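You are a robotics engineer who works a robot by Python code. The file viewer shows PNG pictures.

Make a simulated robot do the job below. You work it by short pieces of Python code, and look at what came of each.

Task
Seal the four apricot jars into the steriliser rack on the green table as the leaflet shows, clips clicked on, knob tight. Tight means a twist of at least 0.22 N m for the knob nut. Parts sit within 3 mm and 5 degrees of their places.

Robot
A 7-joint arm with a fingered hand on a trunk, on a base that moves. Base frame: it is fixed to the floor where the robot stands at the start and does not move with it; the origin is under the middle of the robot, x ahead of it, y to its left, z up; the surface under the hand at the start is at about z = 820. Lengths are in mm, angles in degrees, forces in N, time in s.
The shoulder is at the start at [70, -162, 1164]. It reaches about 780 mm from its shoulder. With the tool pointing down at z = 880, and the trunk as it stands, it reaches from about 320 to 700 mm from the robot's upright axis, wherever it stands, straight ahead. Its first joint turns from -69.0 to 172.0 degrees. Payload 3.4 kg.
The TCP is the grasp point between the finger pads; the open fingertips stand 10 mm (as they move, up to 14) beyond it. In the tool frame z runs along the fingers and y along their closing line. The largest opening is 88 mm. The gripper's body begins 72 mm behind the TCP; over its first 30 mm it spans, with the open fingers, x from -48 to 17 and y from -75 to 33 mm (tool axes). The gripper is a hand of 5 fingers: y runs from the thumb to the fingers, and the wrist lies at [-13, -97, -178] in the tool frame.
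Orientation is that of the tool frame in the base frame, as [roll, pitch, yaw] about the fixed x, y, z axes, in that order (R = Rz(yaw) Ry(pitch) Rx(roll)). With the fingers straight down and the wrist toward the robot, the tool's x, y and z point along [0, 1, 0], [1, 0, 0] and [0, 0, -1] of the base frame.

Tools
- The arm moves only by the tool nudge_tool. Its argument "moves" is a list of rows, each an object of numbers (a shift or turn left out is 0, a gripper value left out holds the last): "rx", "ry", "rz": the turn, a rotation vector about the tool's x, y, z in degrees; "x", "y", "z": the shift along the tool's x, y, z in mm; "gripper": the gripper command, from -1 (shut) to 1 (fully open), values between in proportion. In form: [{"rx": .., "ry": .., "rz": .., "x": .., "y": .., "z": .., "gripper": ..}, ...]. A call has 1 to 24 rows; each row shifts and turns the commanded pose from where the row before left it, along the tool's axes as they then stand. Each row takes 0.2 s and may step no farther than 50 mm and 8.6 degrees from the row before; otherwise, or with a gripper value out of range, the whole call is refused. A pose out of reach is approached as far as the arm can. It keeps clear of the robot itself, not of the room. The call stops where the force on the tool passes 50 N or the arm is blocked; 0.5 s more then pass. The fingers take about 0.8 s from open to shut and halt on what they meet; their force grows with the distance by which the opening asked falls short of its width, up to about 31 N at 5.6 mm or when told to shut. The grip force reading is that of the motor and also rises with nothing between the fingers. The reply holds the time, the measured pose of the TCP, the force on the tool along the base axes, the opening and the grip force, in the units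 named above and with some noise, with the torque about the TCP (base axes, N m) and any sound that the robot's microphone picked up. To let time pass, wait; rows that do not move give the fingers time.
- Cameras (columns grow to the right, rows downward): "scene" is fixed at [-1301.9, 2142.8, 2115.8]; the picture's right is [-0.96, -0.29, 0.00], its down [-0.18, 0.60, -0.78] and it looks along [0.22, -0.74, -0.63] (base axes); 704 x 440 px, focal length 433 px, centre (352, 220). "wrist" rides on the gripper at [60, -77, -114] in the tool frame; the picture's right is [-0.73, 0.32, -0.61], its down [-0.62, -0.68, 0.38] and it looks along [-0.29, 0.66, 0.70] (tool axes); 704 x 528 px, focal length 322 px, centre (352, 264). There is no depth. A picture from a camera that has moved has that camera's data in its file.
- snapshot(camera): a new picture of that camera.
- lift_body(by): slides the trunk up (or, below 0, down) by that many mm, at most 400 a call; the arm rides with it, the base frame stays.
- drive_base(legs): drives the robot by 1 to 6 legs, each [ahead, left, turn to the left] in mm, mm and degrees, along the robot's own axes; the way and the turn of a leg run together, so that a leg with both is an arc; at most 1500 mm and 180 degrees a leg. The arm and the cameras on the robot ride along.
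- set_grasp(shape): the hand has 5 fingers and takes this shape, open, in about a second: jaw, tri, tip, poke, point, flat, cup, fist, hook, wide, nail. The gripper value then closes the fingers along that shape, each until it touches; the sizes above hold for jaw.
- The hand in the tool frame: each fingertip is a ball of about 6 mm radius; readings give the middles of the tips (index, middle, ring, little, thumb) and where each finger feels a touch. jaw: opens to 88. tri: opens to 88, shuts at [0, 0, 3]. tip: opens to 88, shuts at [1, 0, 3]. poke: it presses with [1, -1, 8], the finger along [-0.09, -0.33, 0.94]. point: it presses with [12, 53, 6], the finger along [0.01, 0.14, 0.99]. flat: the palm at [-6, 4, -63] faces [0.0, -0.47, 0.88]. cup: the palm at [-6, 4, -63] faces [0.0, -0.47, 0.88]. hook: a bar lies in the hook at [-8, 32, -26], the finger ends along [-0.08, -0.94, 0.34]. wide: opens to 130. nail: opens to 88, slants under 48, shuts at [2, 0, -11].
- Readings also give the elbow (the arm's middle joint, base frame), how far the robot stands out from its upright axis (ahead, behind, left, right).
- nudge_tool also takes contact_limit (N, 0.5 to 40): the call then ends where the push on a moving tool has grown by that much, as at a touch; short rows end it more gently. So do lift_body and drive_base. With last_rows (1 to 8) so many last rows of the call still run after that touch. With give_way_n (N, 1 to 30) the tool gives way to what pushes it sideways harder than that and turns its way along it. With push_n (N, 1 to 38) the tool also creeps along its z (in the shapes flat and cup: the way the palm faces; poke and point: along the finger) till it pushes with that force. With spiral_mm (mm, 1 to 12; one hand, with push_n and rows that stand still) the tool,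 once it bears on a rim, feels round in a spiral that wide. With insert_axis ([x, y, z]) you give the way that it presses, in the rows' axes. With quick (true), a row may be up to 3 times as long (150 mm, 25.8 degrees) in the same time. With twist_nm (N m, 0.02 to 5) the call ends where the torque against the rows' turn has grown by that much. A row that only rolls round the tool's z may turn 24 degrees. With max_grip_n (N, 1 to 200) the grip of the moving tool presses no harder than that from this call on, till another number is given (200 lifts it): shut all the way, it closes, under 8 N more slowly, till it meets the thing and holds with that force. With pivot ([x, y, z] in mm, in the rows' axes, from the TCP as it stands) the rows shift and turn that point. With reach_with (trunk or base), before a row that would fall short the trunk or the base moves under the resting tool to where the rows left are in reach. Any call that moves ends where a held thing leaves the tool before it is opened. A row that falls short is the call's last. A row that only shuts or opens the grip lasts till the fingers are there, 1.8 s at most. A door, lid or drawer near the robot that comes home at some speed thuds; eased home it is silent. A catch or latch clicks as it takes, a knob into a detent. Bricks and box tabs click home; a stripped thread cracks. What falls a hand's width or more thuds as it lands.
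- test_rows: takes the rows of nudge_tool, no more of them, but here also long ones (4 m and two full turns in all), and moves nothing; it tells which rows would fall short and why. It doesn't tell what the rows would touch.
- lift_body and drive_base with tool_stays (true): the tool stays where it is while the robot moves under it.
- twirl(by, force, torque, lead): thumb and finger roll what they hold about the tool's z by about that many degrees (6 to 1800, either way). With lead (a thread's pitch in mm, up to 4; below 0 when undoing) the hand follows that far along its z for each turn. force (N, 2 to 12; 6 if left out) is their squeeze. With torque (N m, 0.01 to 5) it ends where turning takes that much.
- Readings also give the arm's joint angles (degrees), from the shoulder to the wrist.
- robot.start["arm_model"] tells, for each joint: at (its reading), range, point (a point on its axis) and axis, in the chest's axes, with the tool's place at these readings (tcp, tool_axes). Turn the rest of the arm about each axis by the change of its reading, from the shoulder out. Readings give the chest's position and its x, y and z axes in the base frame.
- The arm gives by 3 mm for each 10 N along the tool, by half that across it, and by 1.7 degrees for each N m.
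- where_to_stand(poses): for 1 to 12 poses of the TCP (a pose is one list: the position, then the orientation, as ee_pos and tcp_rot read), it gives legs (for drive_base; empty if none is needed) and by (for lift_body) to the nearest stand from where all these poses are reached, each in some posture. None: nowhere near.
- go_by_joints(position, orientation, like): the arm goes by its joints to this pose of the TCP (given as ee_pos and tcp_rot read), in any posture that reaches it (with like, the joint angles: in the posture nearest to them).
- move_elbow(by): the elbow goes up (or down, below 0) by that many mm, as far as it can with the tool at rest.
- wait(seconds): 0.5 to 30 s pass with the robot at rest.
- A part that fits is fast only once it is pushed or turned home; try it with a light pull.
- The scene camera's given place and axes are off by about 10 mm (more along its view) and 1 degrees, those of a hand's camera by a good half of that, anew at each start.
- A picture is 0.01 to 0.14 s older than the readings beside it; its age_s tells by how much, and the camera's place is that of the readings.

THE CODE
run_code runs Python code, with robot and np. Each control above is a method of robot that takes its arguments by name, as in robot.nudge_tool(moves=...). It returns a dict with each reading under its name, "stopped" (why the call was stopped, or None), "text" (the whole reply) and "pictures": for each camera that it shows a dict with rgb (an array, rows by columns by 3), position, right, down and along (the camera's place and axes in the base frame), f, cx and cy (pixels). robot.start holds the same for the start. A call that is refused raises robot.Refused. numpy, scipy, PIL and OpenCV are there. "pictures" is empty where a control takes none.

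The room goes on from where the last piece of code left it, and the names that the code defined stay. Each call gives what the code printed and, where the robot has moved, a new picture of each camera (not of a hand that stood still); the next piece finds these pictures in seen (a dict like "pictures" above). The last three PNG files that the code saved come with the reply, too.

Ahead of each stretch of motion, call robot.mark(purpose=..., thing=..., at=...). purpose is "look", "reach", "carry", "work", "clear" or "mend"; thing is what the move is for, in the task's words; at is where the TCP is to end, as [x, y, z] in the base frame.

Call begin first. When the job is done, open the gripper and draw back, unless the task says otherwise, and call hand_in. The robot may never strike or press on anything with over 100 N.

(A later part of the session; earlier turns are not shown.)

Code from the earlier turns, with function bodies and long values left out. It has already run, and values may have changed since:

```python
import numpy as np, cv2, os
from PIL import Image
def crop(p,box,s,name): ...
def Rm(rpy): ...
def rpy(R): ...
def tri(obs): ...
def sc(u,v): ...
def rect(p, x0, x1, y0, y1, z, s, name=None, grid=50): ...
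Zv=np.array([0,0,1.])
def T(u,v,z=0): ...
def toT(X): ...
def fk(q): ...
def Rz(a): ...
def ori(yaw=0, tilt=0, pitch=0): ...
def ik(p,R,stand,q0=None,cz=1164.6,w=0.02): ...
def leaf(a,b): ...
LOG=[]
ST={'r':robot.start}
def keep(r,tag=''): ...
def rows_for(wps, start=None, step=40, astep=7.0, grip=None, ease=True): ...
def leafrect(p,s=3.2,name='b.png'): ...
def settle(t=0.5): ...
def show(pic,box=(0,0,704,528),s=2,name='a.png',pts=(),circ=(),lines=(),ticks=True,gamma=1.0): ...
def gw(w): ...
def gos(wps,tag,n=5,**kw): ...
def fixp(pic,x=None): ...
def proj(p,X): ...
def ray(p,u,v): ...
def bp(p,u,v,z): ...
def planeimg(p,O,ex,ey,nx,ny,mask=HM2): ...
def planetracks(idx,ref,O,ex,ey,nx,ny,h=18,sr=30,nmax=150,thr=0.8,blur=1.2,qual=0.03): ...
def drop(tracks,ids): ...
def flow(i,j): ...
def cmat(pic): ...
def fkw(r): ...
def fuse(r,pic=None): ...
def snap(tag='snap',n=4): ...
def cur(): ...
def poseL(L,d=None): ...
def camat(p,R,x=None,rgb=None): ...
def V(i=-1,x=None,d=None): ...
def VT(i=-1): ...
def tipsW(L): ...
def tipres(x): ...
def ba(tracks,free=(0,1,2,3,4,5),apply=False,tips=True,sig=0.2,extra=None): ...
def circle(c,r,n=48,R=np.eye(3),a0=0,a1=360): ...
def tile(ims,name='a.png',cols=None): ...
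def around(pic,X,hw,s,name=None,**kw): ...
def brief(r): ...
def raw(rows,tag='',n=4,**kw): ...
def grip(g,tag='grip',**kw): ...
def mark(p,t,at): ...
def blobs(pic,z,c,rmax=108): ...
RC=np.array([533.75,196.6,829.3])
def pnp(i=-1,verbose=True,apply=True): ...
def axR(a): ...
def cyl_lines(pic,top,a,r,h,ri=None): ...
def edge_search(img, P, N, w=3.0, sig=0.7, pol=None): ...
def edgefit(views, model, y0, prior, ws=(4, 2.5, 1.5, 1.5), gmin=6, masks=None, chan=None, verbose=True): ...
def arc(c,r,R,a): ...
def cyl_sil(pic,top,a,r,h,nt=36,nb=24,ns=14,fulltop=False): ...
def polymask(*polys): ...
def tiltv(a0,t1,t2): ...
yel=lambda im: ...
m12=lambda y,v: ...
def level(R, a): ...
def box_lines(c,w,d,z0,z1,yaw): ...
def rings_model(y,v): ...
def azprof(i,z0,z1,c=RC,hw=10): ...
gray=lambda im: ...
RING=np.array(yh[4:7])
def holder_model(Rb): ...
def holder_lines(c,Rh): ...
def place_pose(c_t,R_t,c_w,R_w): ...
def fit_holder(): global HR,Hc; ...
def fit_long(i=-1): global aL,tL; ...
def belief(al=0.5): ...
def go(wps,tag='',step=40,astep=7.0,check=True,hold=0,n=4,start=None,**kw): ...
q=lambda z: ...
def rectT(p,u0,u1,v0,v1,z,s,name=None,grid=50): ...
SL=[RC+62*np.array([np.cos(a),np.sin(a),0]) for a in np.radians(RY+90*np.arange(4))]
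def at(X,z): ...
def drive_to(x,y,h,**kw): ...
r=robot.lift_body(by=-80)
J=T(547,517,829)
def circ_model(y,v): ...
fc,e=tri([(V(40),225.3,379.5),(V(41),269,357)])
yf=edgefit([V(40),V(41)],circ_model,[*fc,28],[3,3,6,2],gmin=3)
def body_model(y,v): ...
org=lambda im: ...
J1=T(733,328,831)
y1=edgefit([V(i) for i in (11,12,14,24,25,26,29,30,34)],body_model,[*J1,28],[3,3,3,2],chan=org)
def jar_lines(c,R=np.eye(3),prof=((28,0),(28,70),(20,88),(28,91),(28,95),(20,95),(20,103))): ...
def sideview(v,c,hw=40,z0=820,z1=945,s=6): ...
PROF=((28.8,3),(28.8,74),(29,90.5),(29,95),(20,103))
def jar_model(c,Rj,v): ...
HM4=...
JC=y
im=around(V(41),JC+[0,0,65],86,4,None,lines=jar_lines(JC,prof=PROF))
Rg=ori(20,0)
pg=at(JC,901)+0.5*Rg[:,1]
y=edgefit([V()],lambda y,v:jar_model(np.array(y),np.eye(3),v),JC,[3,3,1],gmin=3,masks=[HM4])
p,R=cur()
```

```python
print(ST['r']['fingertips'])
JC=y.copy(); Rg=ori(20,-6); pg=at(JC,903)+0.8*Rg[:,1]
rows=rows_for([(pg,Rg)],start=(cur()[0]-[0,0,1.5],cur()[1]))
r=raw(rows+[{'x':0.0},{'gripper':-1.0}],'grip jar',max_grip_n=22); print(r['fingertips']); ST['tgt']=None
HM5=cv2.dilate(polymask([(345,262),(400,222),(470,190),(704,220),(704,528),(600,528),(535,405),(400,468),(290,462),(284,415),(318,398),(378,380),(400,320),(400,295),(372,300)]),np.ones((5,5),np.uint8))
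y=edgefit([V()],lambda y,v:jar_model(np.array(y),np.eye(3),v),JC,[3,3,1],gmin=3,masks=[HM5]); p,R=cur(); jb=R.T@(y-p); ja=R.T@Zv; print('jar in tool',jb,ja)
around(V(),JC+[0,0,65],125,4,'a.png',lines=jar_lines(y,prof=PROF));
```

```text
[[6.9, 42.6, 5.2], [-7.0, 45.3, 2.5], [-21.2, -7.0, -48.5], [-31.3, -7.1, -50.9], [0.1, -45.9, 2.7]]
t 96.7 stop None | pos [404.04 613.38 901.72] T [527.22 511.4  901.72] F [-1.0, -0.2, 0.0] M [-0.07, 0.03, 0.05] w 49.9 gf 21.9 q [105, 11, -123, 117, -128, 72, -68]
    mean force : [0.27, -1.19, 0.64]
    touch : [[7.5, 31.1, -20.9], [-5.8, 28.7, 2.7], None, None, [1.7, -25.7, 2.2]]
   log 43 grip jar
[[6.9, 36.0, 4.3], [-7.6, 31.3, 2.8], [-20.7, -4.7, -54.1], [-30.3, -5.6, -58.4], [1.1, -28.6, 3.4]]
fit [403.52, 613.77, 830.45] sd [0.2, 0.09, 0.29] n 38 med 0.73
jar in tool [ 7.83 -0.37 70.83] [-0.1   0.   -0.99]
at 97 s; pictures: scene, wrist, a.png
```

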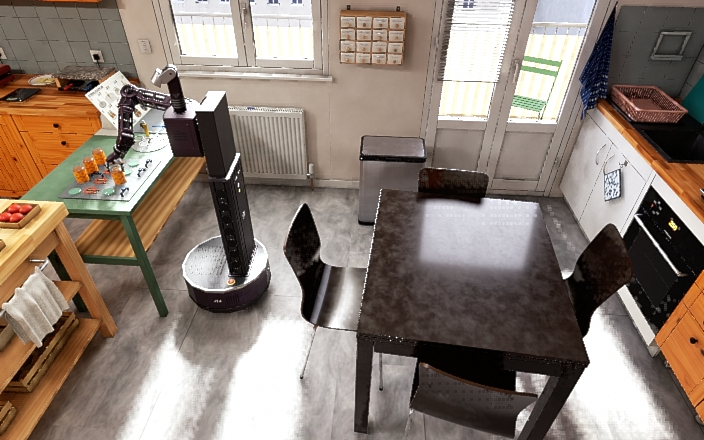

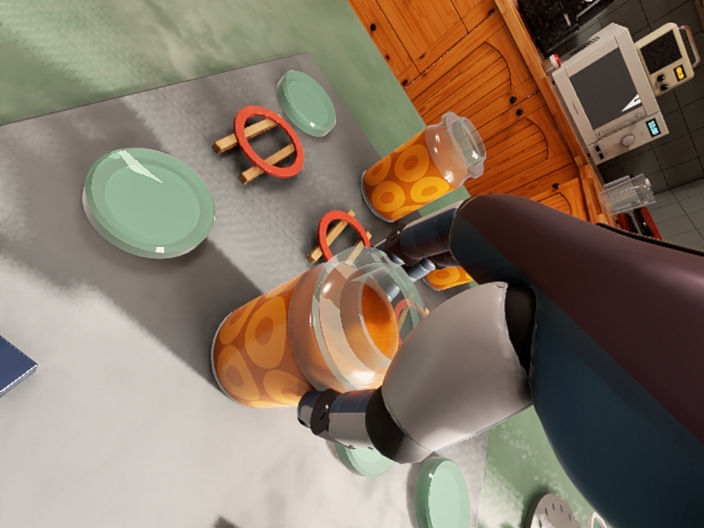

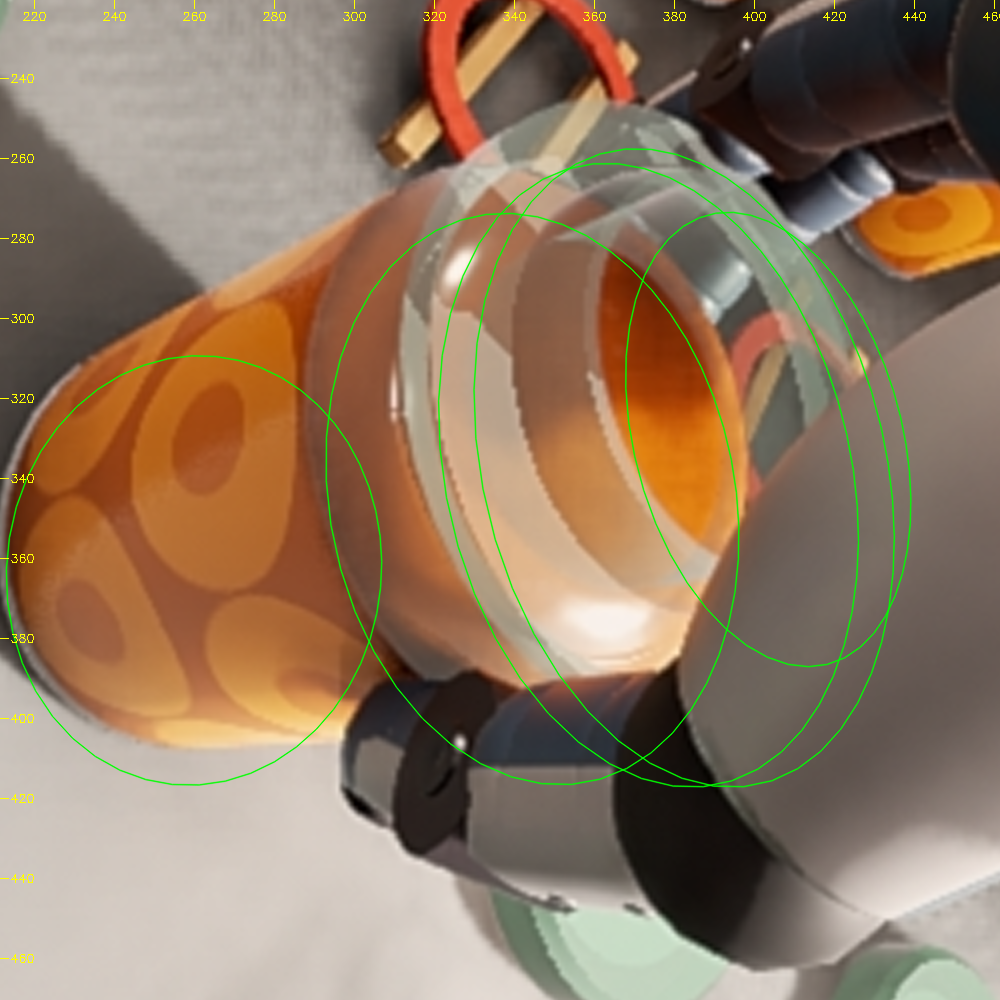

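```python
def jar_model2(c,a,v,parts='bf'):
    Xs=[];Ts=[]
    if 'b' in parts: X1,T1=cyl_sil(v,c+a*72,a,28.6,69,nt=2,nb=36,ns=22); Xs.append(X1[2:]);Ts.append(T1[2:])
    if 'f' in parts: X2,T2=cyl_sil(v,c+a*95,a,29,4.5,nt=36,nb=36,ns=1); Xs.append(X2);Ts.append(T2)
    if 'l' in parts: X3,T3=cyl_sil(v,c+a*80,a,28.6,6,nt=2,nb=30,ns=1); Xs.append(X3[4:-4]);Ts.append(T3[4:-4])
    return np.vstack(Xs),np.vstack(Ts)
def fit_jar(i=-1,draw=True,ws=(14,9,6,4)):
    global jb,ja
    a_=ja.copy(); g=jb+70*ja; v=VT(i)
    mk=lambda parts:(lambda y,v:jar_model2(y[:3]-70*tiltv(a_,*y[3:5]),tiltv(a_,*y[3:5]),v,parts))
    y=edgefit([v],mk('b'),[*g,0,0],[4,4,1,4,4],gmin=8,masks=[HM5],chan=org,ws=ws,verbose=False)
    y=edgefit([v],mk('bfl'),y,[3,3,2,3,3],gmin=3,masks=[HM5],ws=(5,3.5,2.5,1.5,1.5))
    ja=tiltv(a_,*y[3:5]); jb=y[:3]-70*ja; p,R=poseL(LOG[i]); print('jar bottom tool',jb,'axis',ja*57.3,'| world',p+R@jb,R@ja*57.3)
    if draw: return show(v,(190,225,450,450),3.2,None,lines=jar_lines(jb,axR(ja),PROF))
jb=jb+[2,3,0]
im1=fit_jar()
mark('carry','apricot jar',at(SL[3],902))
p,R=cur()
go([(p+[0,0,12],R,None,6),(p+[0,0,60],R,None,18)],'lift jar')
im2=fit_jar(); tile([im1,im2])
```

```text
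fit [5.13, 2.49, -2.53, -0.85, 0.14] sd [0.08, 0.15, 0.3, 0.06, 0.09] n 110 med 0.26
jar bottom tool [11.26  2.3  67.2 ] axis [ -5.02   0.16 -57.08] | world [404.71 618.24 833.71] [-0.17  0.85 57.29]
t 99.0 stop None | pos [403.44 612.1  962.05] T [526.36 510.27 962.05] F [0.5, -0.4, -2.6] M [-0.01, -0.03, -0.02] w 49.2 gf 21.8 q [113, 13, -118, 120, -119, 73, -72]
    touch : [[7.1, 32.0, 5.1], [-4.9, 28.5, 3.0], None, None, [0.9, -26.7, 1.6]]
   log 44 lift jar err [-0.59 -1.29  0.34] [ 0.05 -0.04 -0.06]
fit [6.2, 1.42, -0.87, -1.32, -1.65] sd [0.08, 0.15, 0.32, 0.07, 0.09] n 100 med 0.29
jar bottom tool [10.72  3.24 68.96] axis [ -3.7   -1.49 -57.16] | world [405.3  616.67 892.36] [-2.2   1.47 57.24]
at 99 s; pictures: scene, wrist, a.png
```

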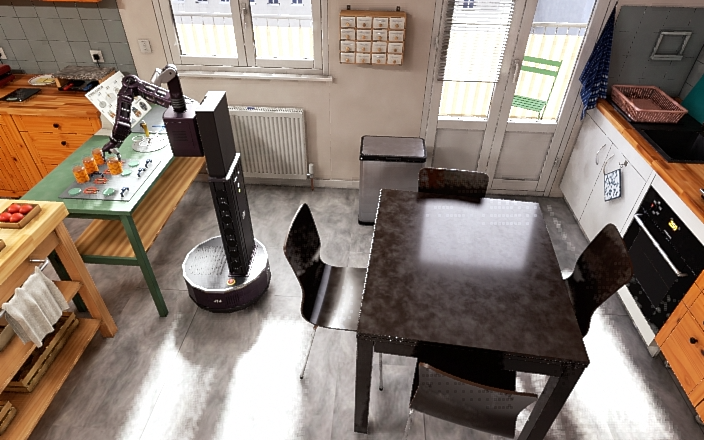

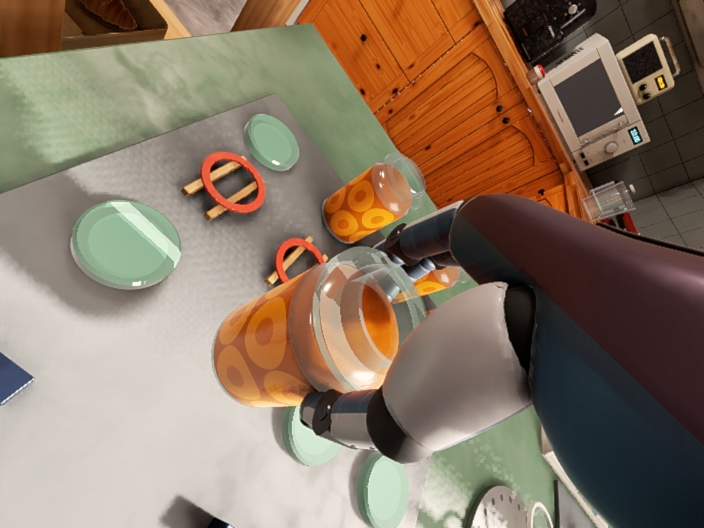

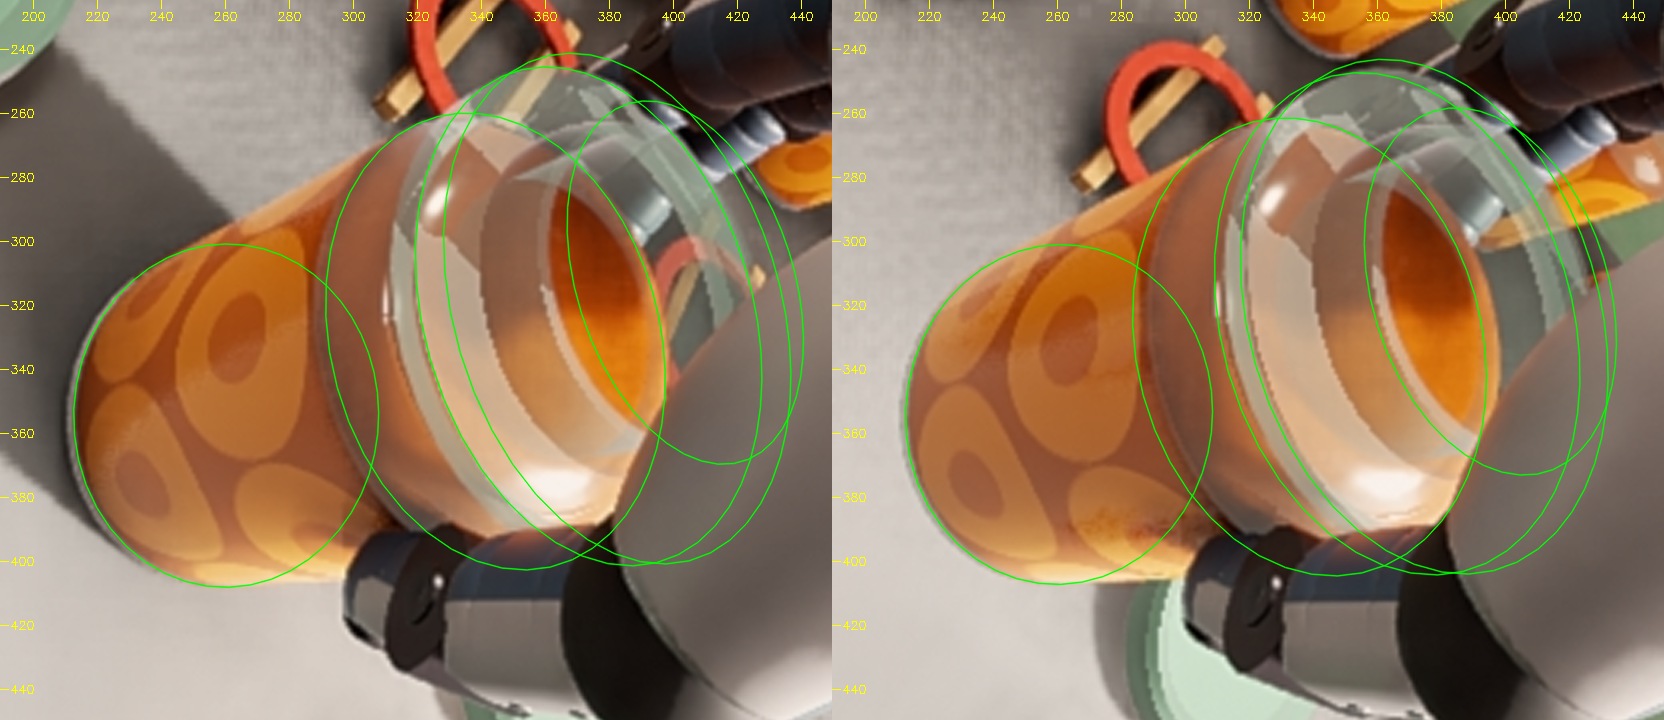

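```python
def half(c,a,r,v,side,n=30,sp=1.0):
    d=c-v['position']; d=d-a*(d@a); dn=np.linalg.norm(d); d/=dn; R=np.stack([d,np.cross(a,d),a],1); al=np.arccos(-min(r/dn,0.999))
    return arc(c,r,R,np.pi+np.linspace(-1,1,n)*(np.pi-al)*sp if side=='near' else np.linspace(-al,al,n)*sp)
JM=np.array([28.5,5.5,74.,29.,90.,95.])
def jar3(c,a,v,m,parts='bslf'):
    o=[]
    if 'b' in parts: o.append(half(c+a*m[1],a,m[0],v,'near',30))
    if 's' in parts: X,Tg=cyl_sil(v,c+a*72,a,m[0],64,nt=2,nb=2,ns=20); o.append((X[4:],Tg[4:]))
    if 'l' in parts: o.append(half(c+a*m[2],a,m[0],v,'near',24,0.9))
    if 'f' in parts: o+= [half(c+a*m[4],a,m[3],v,'near',24,0.95),half(c+a*m[5],a,m[3],v,'far',40)]
    return np.vstack([x[0] for x in o]),np.vstack([x[1] for x in o])
def dots(im,pic,X,box,s,col=(0,255,0)):
    for q in (proj(pic,X)+0.5-np.array(box[:2]))*s-0.5: cv2.circle(im,(int(round(q[0])),int(round(q[1]))),1,col,-1)
    return im
ims=[]
for i,c0 in ((41,[403.9,612,829]),(42,[403.4,612.3,829]),(43,[404.5,617.5,829])):
    y=edgefit([V(i)],lambda y,v:jar3(y[:3],Zv,v,JM,'bs'),c0,[3,3,.3],gmin=5,masks=[HM5 if i==43 else HM4],chan=org,ws=(5,3,2,1.5))
    box=(170,280,340,440) if i==41 else (200,235,440,440); s=640/(box[2]-box[0])
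    ims.append(dots(show(V(i),box,s,None),V(i),jar3(y,Zv,V(i),JM)[0],box,s))
tile(ims)
```

```text
fit [403.36, 611.97, 828.97] sd [0.08, 0.06, 0.29] n 70 med 0.34
fit [403.14, 612.41, 829.12] sd [0.09, 0.05, 0.26] n 57 med 0.29
fit [405.42, 618.02, 829.21] sd [0.09, 0.06, 0.26] n 57 med 0.29
at 99 s; pictures: a.png
```

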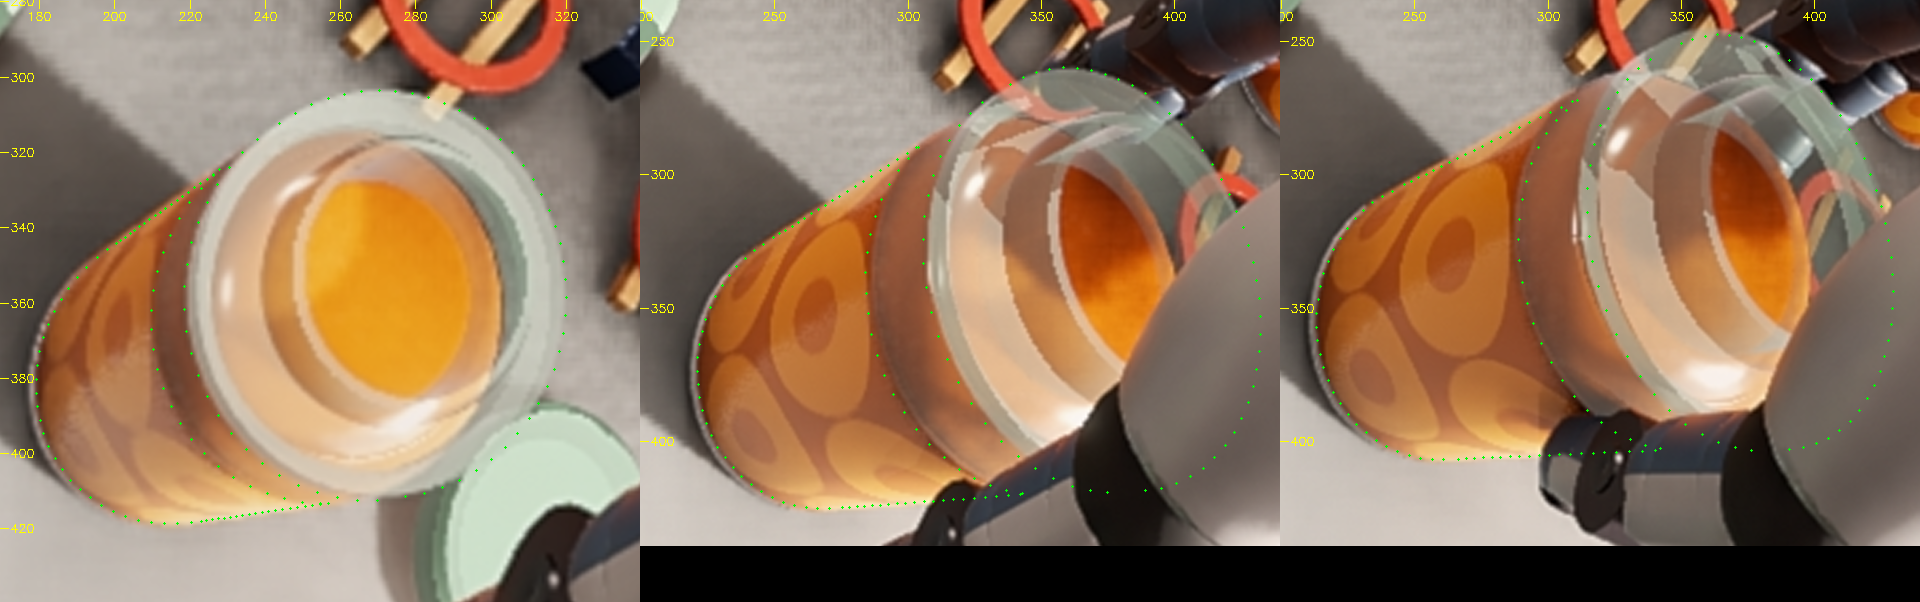

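```python
def jar_on_table(i,c0,mask,draw=False,ws=(9,6,3,2,1.5)):
    return edgefit([V(i)],lambda y,v:jar3(y[:3],Zv,v,JM,'bs'),[c0[0],c0[1],829],[4,4,.2],gmin=5,masks=[mask],chan=org,ws=ws)
def fit_jar(i=-1,draw=True,ws=(6,4,2.5,1.5)):
    global jb,ja
    a_=ja.copy(); v=VT(i)
    y=edgefit([v],lambda y,v:jar3(y[:3]-70*tiltv(a_,*y[3:5]),tiltv(a_,*y[3:5]),v,JM,'bs'),[*jg,0,0],[.7,.7,.25,4,4],gmin=5,masks=[HM5],chan=org,ws=ws)
    ja=tiltv(a_,*y[3:5]); jb=y[:3]-70*ja; p,R=poseL(LOG[i]); print('jar bottom tool',jb,'axis',ja*57.3,'| world',p+R@jb,R@ja*57.3)
    box=(195,235,440,440)
    if draw: return dots(show(v,box,3,None),v,jar3(jb,ja,v,JM)[0],box,3)
p,R=poseL(LOG[43]); jb=R.T@(np.array([405.42,618.02,829.1])-p); ja=R.T@Zv; jg=jb+70*ja; print(jb,jg)
im0=fit_jar(43); im1=fit_jar(44)
def jarpose(c,zb,yaw):
    R=level(ori(yaw,-6),ja); return at(c,zb)-R@jb,R
w1=jarpose(T(590,330),905,5); w2=jarpose(T(635,120),925,-10); w3=jarpose(T(625,35),915,-15); w4=jarpose(SL[3],880,-15)
rows=rows_for([w1,w2,w3,w4]); print(len(rows),robot.test_rows(moves=rows+rows_for([jarpose(SL[3],829,-15)],start=w4))['text'])
tile([im0,im1])
```

```text
[11.28  2.88 71.84] [4.11 2.91 2.21]
fit [5.03, 4.1, 2.17, -1.06, 1.22] sd [0.21, 0.43, 0.22, 0.24, 0.45] n 60 med 0.14
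jar bottom tool [10.9   2.58 71.91] axis [ -4.81   1.24 -57.08] | world [405.27 617.56 829.07] [ 0.78  1.42 57.28]
fit [4.92, 3.26, 2.22, 0.44, -1.28] sd [0.22, 0.39, 0.22, 0.25, 0.43] n 59 med 0.14
jar bottom tool [11.33  3.3  71.92] axis [ -5.25  -0.04 -57.06] | world [405.26 616.99 889.35] [-0.31  0.51 57.3 ]
17 every row is in reach
fingertips at the last pose, as now bent (base frame): [[586.0, 132.0, 898.0], [579.0, 119.0, 901.0], [543.0, 120.0, 960.0], [539.0, 112.0, 965.0], [522.0, 142.0, 901.0]]
at 99 s; pictures: scene, wrist, a.png
```

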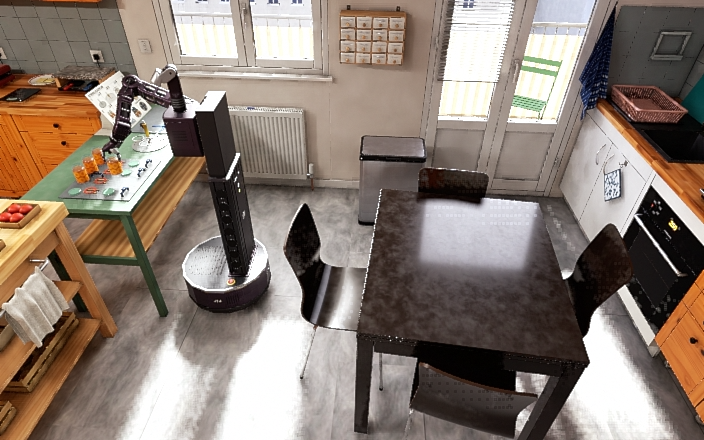

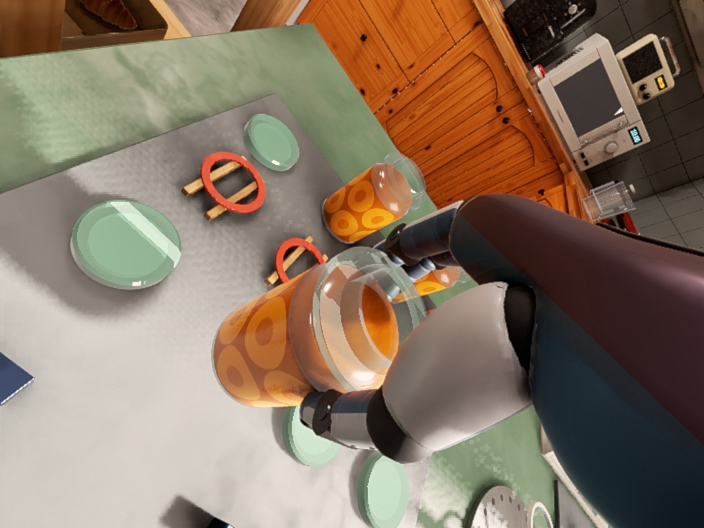

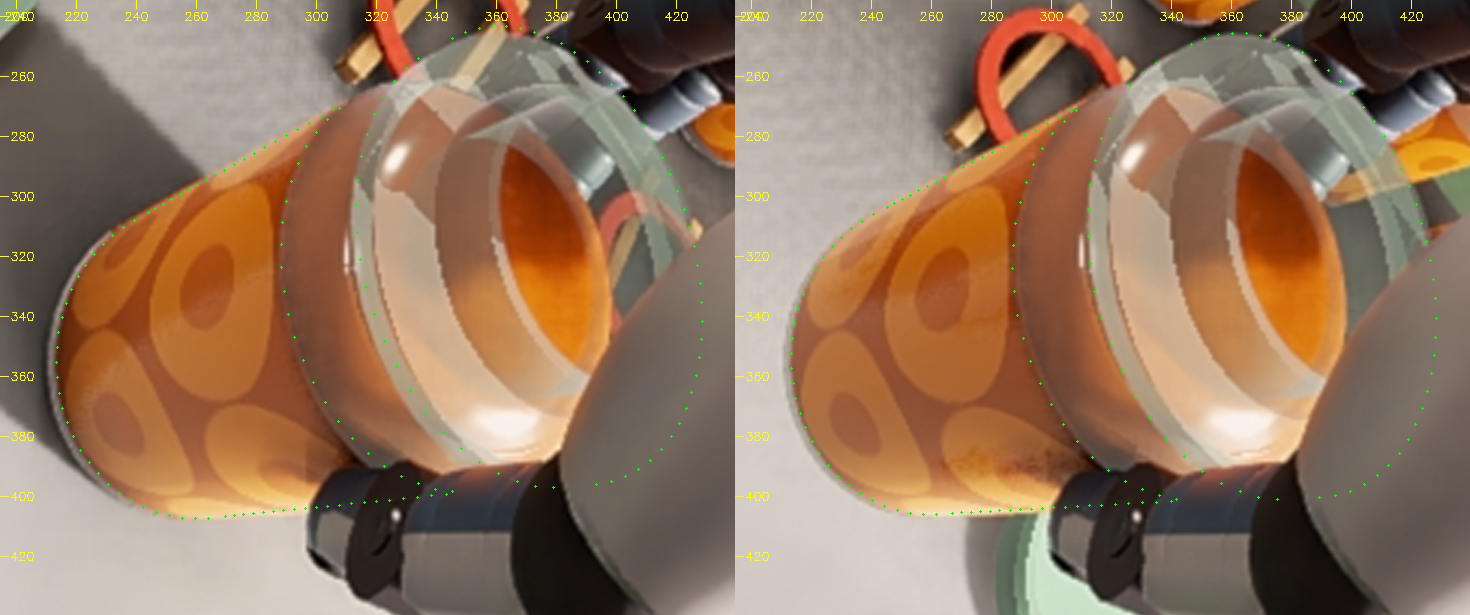

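```python
w2=jarpose(T(635,125),932,-10); w3=jarpose(T(622,35),925,-15); w4=jarpose(SL[3],876,-15)
go([w1,w2,w3,(*jarpose(SL[3],897,-15),None,25),(*w4,None,14)],'jar over ring',step=38)
pnp(); im=fit_jar()
def holder_fit(i=-1,ks=(0,1,2,3),mask=None,y0=None):
    def m(y,v):
        X,Tg=rings_model([y[0],y[1],y[2],y[3],*RING],v); ok=np.repeat([k in ks for k in range(4)],66); return X,Tg,ok
    return edgefit([V(i)],m,HY if y0 is None else y0,[.5,.5,.7,2],masks=[mask],ws=(5,3,2,1.5))
HY=np.array([RC[0],RC[1],863.6,19.2])
show(V(),(0,100,480,528),3,'a.png',lines=holder_lines(HY[:3],Rz(HY[3])));
```

```text
t 103.7 stop None | pos [547.93 135.48 950.69] T [564.27  13.67 950.69] F [-0.1, -0.8, -3.0] M [-0.03, 0.0, -0.03] w 48.6 gf 22.5 q [116, 84, -124, 102, -123, 62, -123]
    touch : [[6.4, 31.8, -20.2], [-4.8, 28.6, 3.3], None, None, [-0.3, -25.1, 2.0]]
   log 45 jar over ring err [-1.69  1.18  2.03] [-0.25  0.23  0.11]
pnp n 6 d [-0.28 -0.53 -0.26 -0.04  0.01 -0.13] med 0.06 max 0.14
fit [6.79, 2.78, 2.18, 1.33, -0.65] sd [0.17, 0.26, 0.23, 0.22, 0.31] n 51 med 0.21
jar bottom tool [14.81  3.61 71.72] axis [ -6.56  -0.69 -56.92] | world [552.91 141.56 877.6 ] [-0.73 -0.83 57.29]
at 104 s; pictures: scene, wrist, a.png
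```

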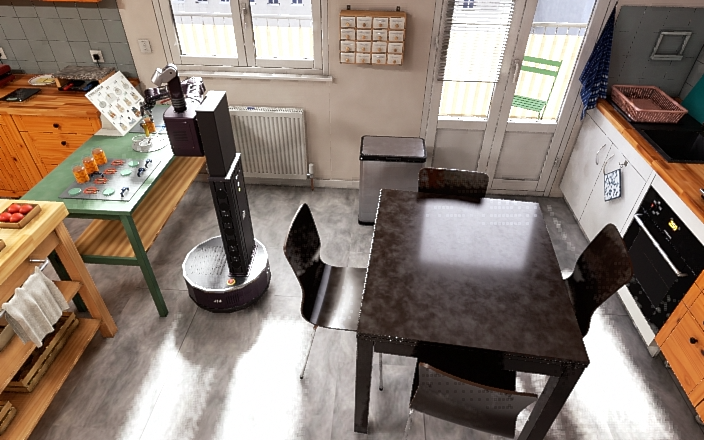

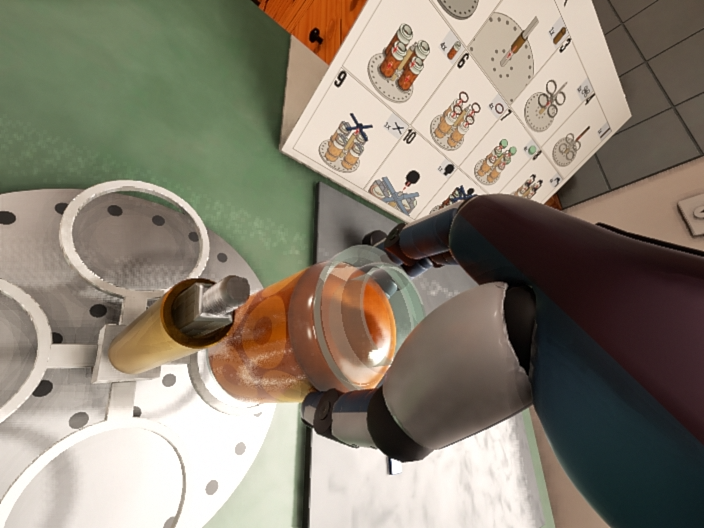

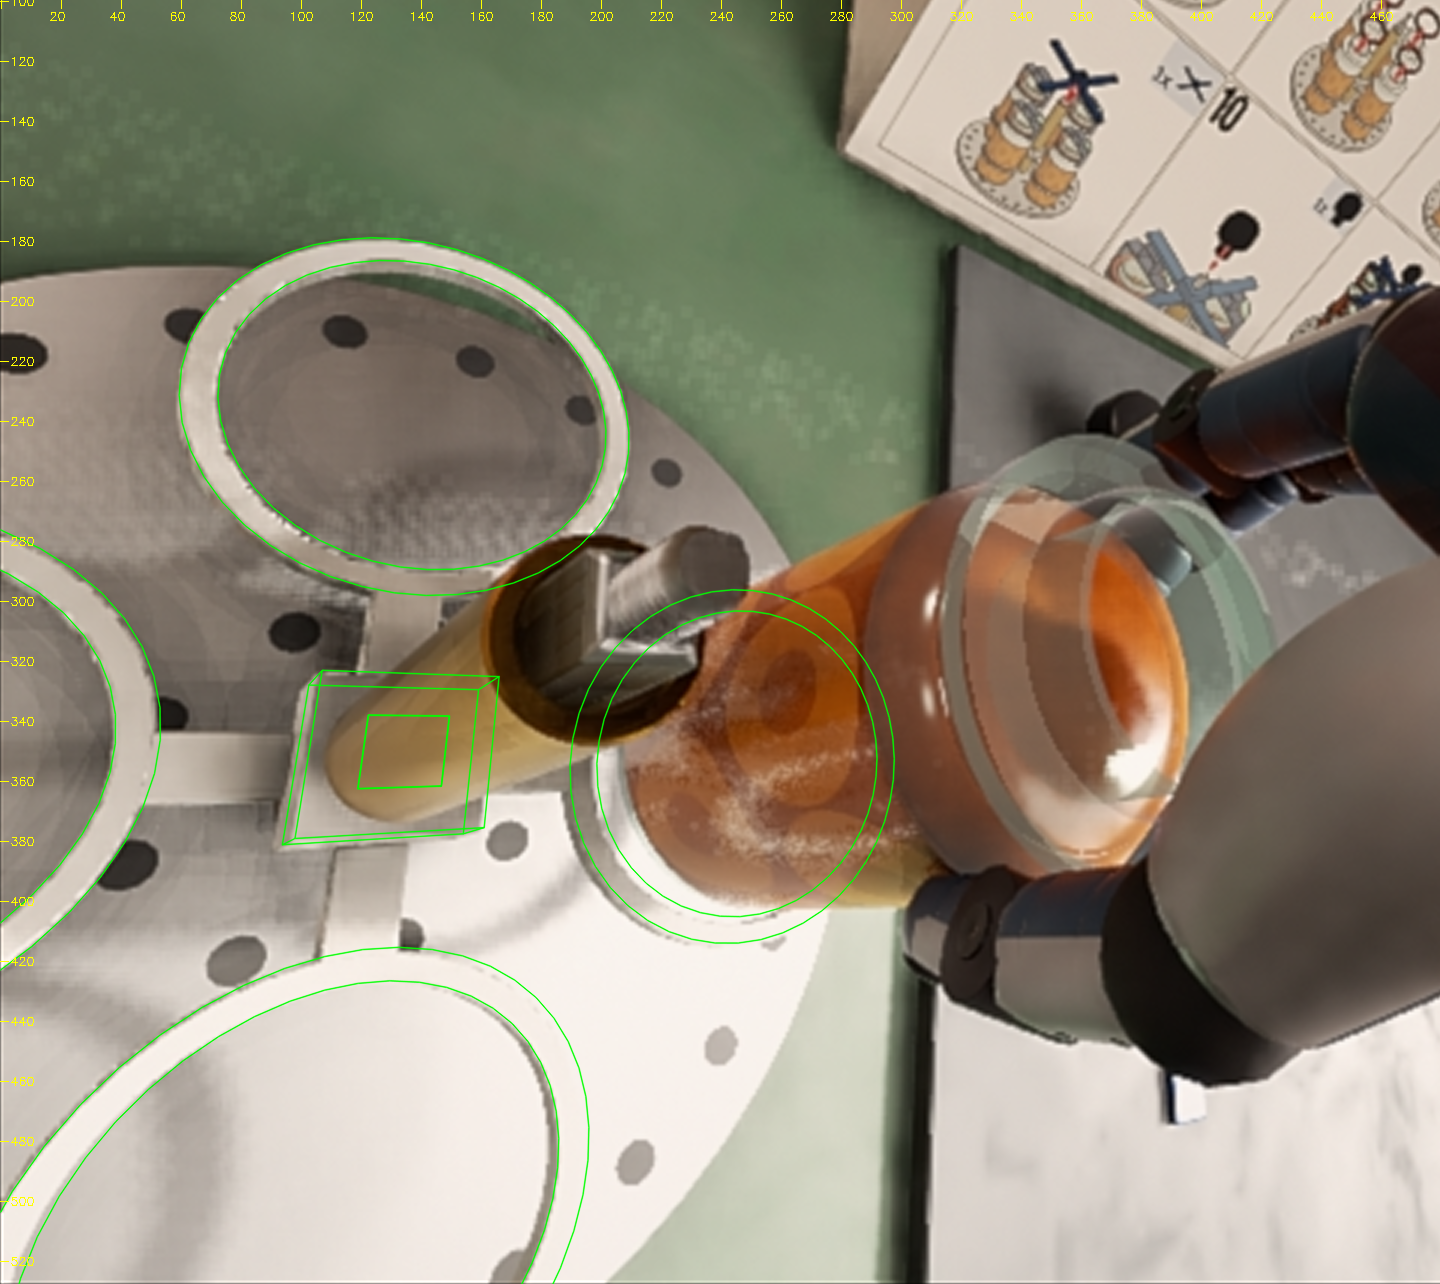

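```python
def rodmask(i=-1):
    v=V(i); pts=np.vstack([circle(at(RC,z),r_,16) for z,r_ in ((876,11),(956,11),(968,7.5),(981,5))]); pts=pts[((pts-v['position'])@v['along'])>10]
    m=np.zeros((528,704),np.uint8)
    if len(pts)>3: cv2.fillConvexPoly(m,cv2.convexHull(np.clip(proj(v,pts),-3000,3000).astype(np.int32)),1)
    return cv2.dilate(m,np.ones((7,7),np.uint8))
def fit_jar(i=-1,draw=True,ws=(6,4,2.5,1.5),extra=None):
    global jb,ja
    a_=ja.copy(); v=VT(i); m=HM5|rodmask(i)
    if extra is not None: m=m|extra
    mk=lambda parts:(lambda y,v:jar3(y[:3]-70*tiltv(a_,*y[3:5]),tiltv(a_,*y[3:5]),v,JM,parts))
    y=edgefit([v],mk('bs'),[*jg,0,0],[.7,.7,.25,4,4],gmin=5,masks=[m],chan=org,ws=ws)
    ja=tiltv(a_,*y[3:5]); jb=y[:3]-70*ja; p,R=poseL(LOG[i]); print('jar bottom tool',jb,'axis',ja*57.3,'| world',p+R@jb,R@ja*57.3)
    box=(185,235,440,440)
    if draw: return dots(show(v,box,3,None),v,jar3(jb,ja,v,JM)[0],box,3)
jg=np.array([4.8,3.2,2.2]); ja=np.array([-5.25,0,-57.06]); ja/=np.linalg.norm(ja)
im=fit_jar(); im0=show(VT(44),(185,235,440,440),3,None)
jm=polymask([(205,360),(225,300),(340,240),(440,270),(440,400),(240,402)])
HY=holder_fit(mask=HM5|rodmask()|jm)
def slot(k): a=np.radians(HY[3]+90*k); return np.array([HY[0]+RING[0]*np.cos(a),HY[1]+RING[0]*np.sin(a),829.3])
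print(slot(3)); tile([im0,im])
```

```text
fit [6.81, 2.71, 2.12, 1.34, -0.78] sd [0.17, 0.26, 0.24, 0.24, 0.31] n 41 med 0.14
jar bottom tool [14.86  3.66 71.65] axis [ -6.58  -0.78 -56.92] | world [552.98 141.6  877.66] [-0.83 -0.82 57.29]
fit [533.08, 196.85, 863.64, 18.81] sd [0.05, 0.03, 0.12, 0.03] n 105 med 0.3
[553.05 138.23 829.3 ]
at 104 s; pictures: a.png
```

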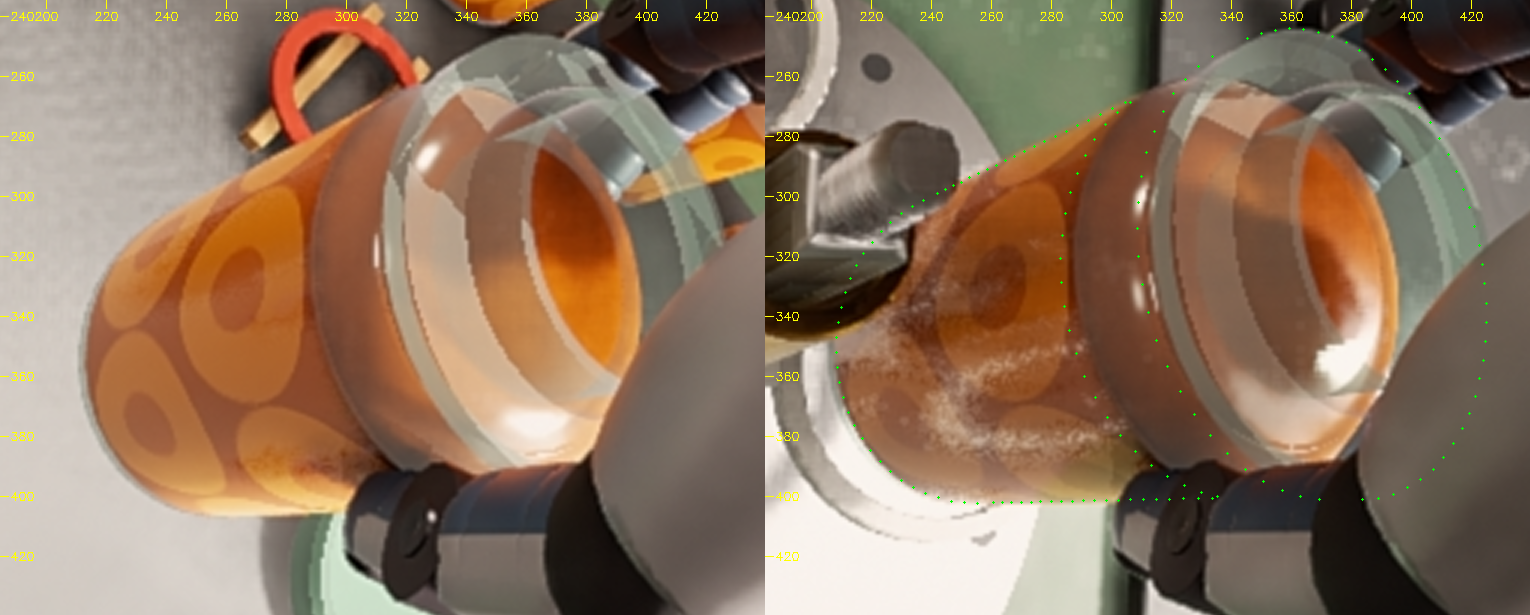

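```python
def fit_jar(i=-1,draw=True,ws=(6,4,2.5,1.5),extra=None):
    global jb,ja,jg
    a_=ja.copy(); v=VT(i); m=HM5|rodmask(i)
    if extra is not None: m=m|extra
    mk=lambda parts:(lambda y,v:jar3(y[:3]-70*tiltv(a_,*y[3:5]),tiltv(a_,*y[3:5]),v,JM,parts))
    y=edgefit([v],mk('bs'),[*jg,0,0],[.12,.12,.1,4,4],gmin=5,masks=[m],chan=org,ws=ws,verbose=False)
    y=edgefit([v],mk('bslf'),y,[.6,.6,.3,1,1],gmin=3,masks=[m],ws=(2.5,2,1.5))
    ja=tiltv(a_,*y[3:5]); jg=y[:3].copy(); jb=y[:3]-70*ja; p,R=poseL(LOG[i]); print('jar bottom tool',jb,'axis',ja*57.3,'| world',p+R@jb,R@ja*57.3)
    box=(185,235,440,440)
    if draw: return dots(show(v,box,3,None),v,jar3(jb,ja,v,JM)[0],box,3)
im=fit_jar(); tile([im])
```

```text
fit [5.07, 3.11, 1.74, 2.62, 0.64] sd [0.08, 0.12, 0.25, 0.1, 0.08] n 67 med 0.59
jar bottom tool [16.28  3.29 70.84] axis [ -9.18  -0.15 -56.56] | world [553.   143.15 878.33] [-0.89 -3.51 57.19]
at 104 s; pictures: a.png
```

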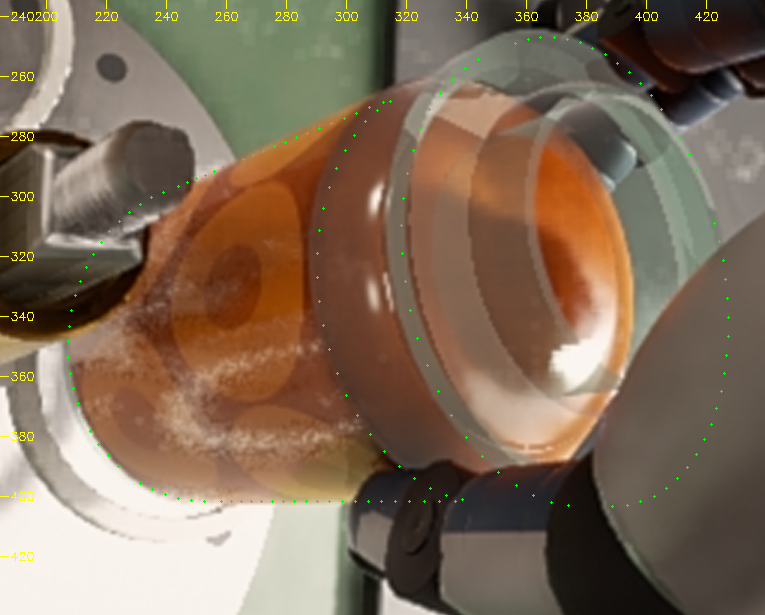

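```python
jb=np.array([15.2,3.6,71.3]); jg=np.array([5.6,3.2,2.0]); ja=(jg-jb)/np.linalg.norm(jg-jb)
def jarpose(c,zb,yaw):
    R=level(ori(yaw,-6),ja); return at(c,zb)-R@jb,R
c=slot(3)
go([jarpose(c,870,-15),(*jarpose(c,856,-15),None,3.5)],'jar into ring',step=4,contact_limit=4,hold=2)
pnp(); im=fit_jar(); tile([im])
```

```text
t 106.0 stop None | pos [548.41 134.08 928.06] T [564.43  12.2  928.06] F [-0.3, -0.1, -3.4] M [-0.02, -0.01, 0.02] w 49.4 gf 22.0 q [110, 82, -122, 101, -126, 61, -121]
    mean force : [0.01, 0.08, -3.17]
    touch : [[6.9, 30.2, -22.6], [-5.1, 29.5, 2.6], None, None, [1.2, -25.4, 2.0]]
   log 46 jar into ring err [-0.2   0.11 -0.67] [0.16 0.08 0.02]
pnp n 5 d [-0.43 -0.02  0.8   0.04 -0.02  0.  ] med 0.08 max 0.13
fit [6.35, 3.56, 1.97, -0.38, 0.29] sd [0.07, 0.1, 0.21, 0.08, 0.07] n 60 med 0.18
jar bottom tool [15.5   3.6  71.37] axis [ -7.49  -0.03 -56.81] | world [552.42 138.84 856.03] [ 0.44  0.09 57.3 ]
at 106 s; pictures: scene, wrist, a.png
```

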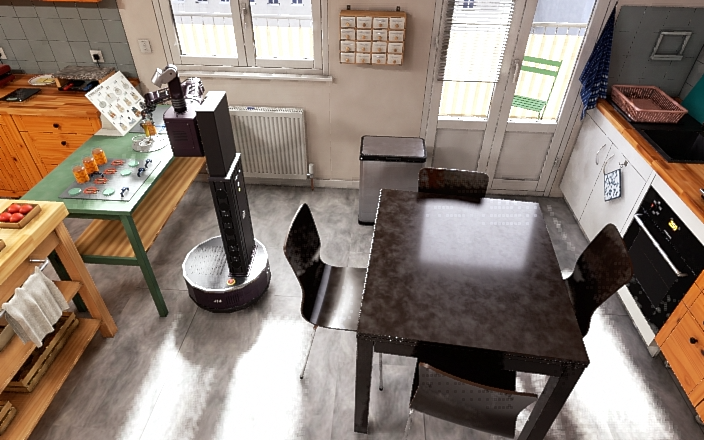

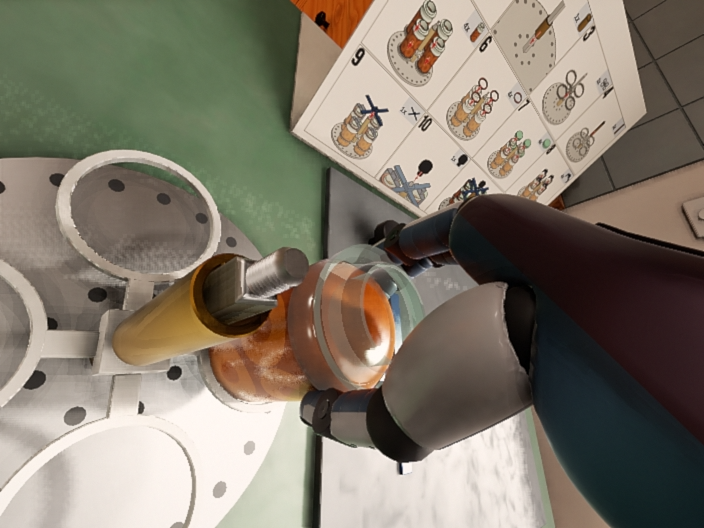

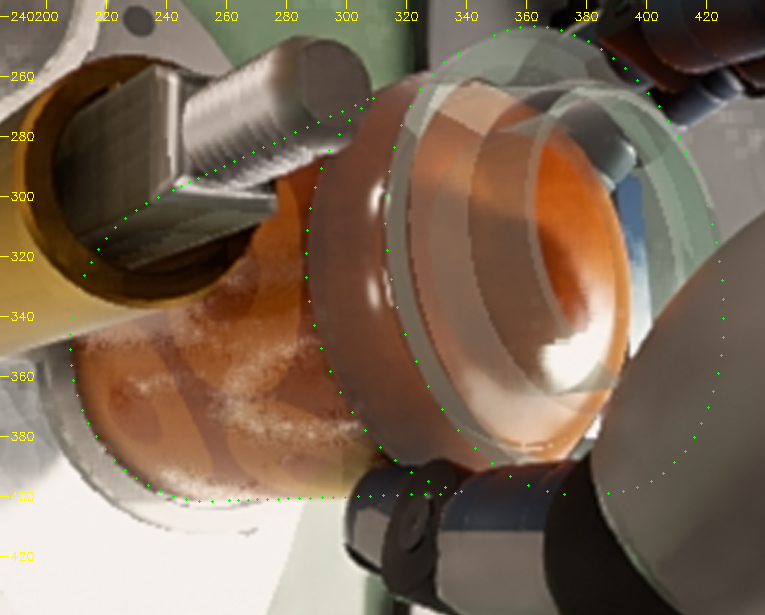

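```python
p,R=belief(); 
go([(p+[0.3,-0.2,-22],R,None,5.5),(p+[0.3,-0.2,-29.5],R,None,1.9)],'jar down',contact_limit=5,hold=2)
pnp(); p,R=cur(); print(p+R@jb)
```

```text
t 108.4 stop None | pos [549.19 135.05 901.39] T [565.4   12.98 901.39] F [-0.3, -0.1, 2.5] M [0.04, 0.04, 0.05] w 48.8 gf 22.3 q [106, 81, -124, 99, -129, 57, -117]
    mean force : [-0.23, -0.48, 0.48]
    touch : [[6.8, 31.3, -21.8], [-7.2, 28.1, 3.2], None, None, [2.3, -24.9, 1.9]]
   log 47 jar down err [0.59 1.24 2.09] [0.14 0.03 0.12]
pnp n 6 d [-0.58 -1.41 -0.03  0.02 -0.02 -0.09] med 0.04 max 0.22
[553.09 138.52 828.54]
at 108 s; pictures: scene, wrist
```

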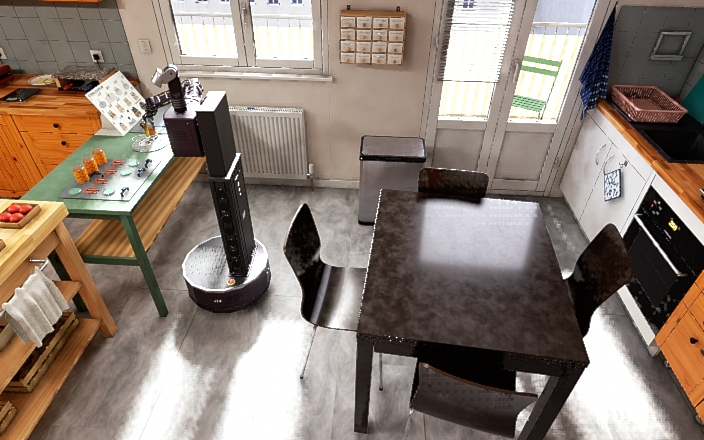

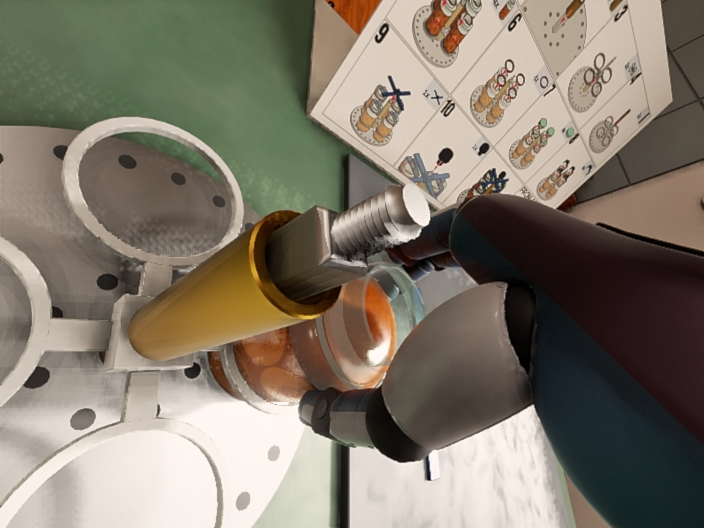

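```python
def release(w,up=1.5,tag='open'):
    p,R=cur(); d=R.T@np.array([0,0,up])
    r=raw([{'gripper':gw(w)}] if up==0 else [{'gripper':gw(w)},dict(x=float(d[0]),y=float(d[1]),z=float(d[2])),{'x':0.0}],tag); ST['tgt']=None; return r
p,R=cur(); mark('clear','apricot jar',p+[0,0,105])
release(76,1.0)
p,R=cur()
go([(p+[0,0,35],R,None,18),(p+[0,0,105],R)],'up',step=36)
Image.fromarray(V()['rgb']).save('b.png')
JC=T(731.8,328.3,829); Rg=ori(5,-6)
mark('reach','apricot jar',at(JC,902))
go([(T(600,130,1012),ori(-8,-6)),(at(JC,1000)-12*Rg[:,1]-T(0,25),Rg,gw(80)),(at(JC,965)-4*Rg[:,1],Rg)],'over jar',step=42)
JC=jar_on_table(-1,JC,HM4); box=(180,250,400,460)
tile([dots(show(V(),box,3.5,None),V(),jar3(JC,Zv,V(),JM)[0],box,3.5)])
```

```text
t 111.2 stop None | pos [549.39 134.98 900.83] T [565.59  12.87 900.83] F [0.5, -1.0, 0.4] M [0.01, -0.02, 0.01] w 77.5 gf 0.0 q [106, 81, -124, 99, -129, 57, -117]
   log 48 open
t 112.6 stop None | pos [ 549.54  134.66 1005.84] T [ 565.66   12.52 1005.84] F [0.0, 0.0, -0.7] M [-0.02, 0.01, 0.03] w 77.5 gf 0.0 q [116, 83, -113, 101, -119, 73, -130]
   log 49 up err [ 0.14 -0.32  0.01] [-0.01 -0.   -0.06]
t 116.1 stop None | pos [640.08 477.76 964.72] T [728.32 327.89 964.72] F [0.9, 0.1, -0.4] M [-0.03, -0.01, -0.01] w 80.0 gf 0.0 q [101, 31, -111, 78, -115, 63, -114]
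   log 50 over jar err [ 0.67 -0.8  -0.28] [-0.18 -0.11 -0.04]
fit [643.13, 480.57, 829.2] sd [0.08, 0.07, 0.19] n 70 med 0.54
at 116 s; pictures: scene, wrist, b.png, a.png
```

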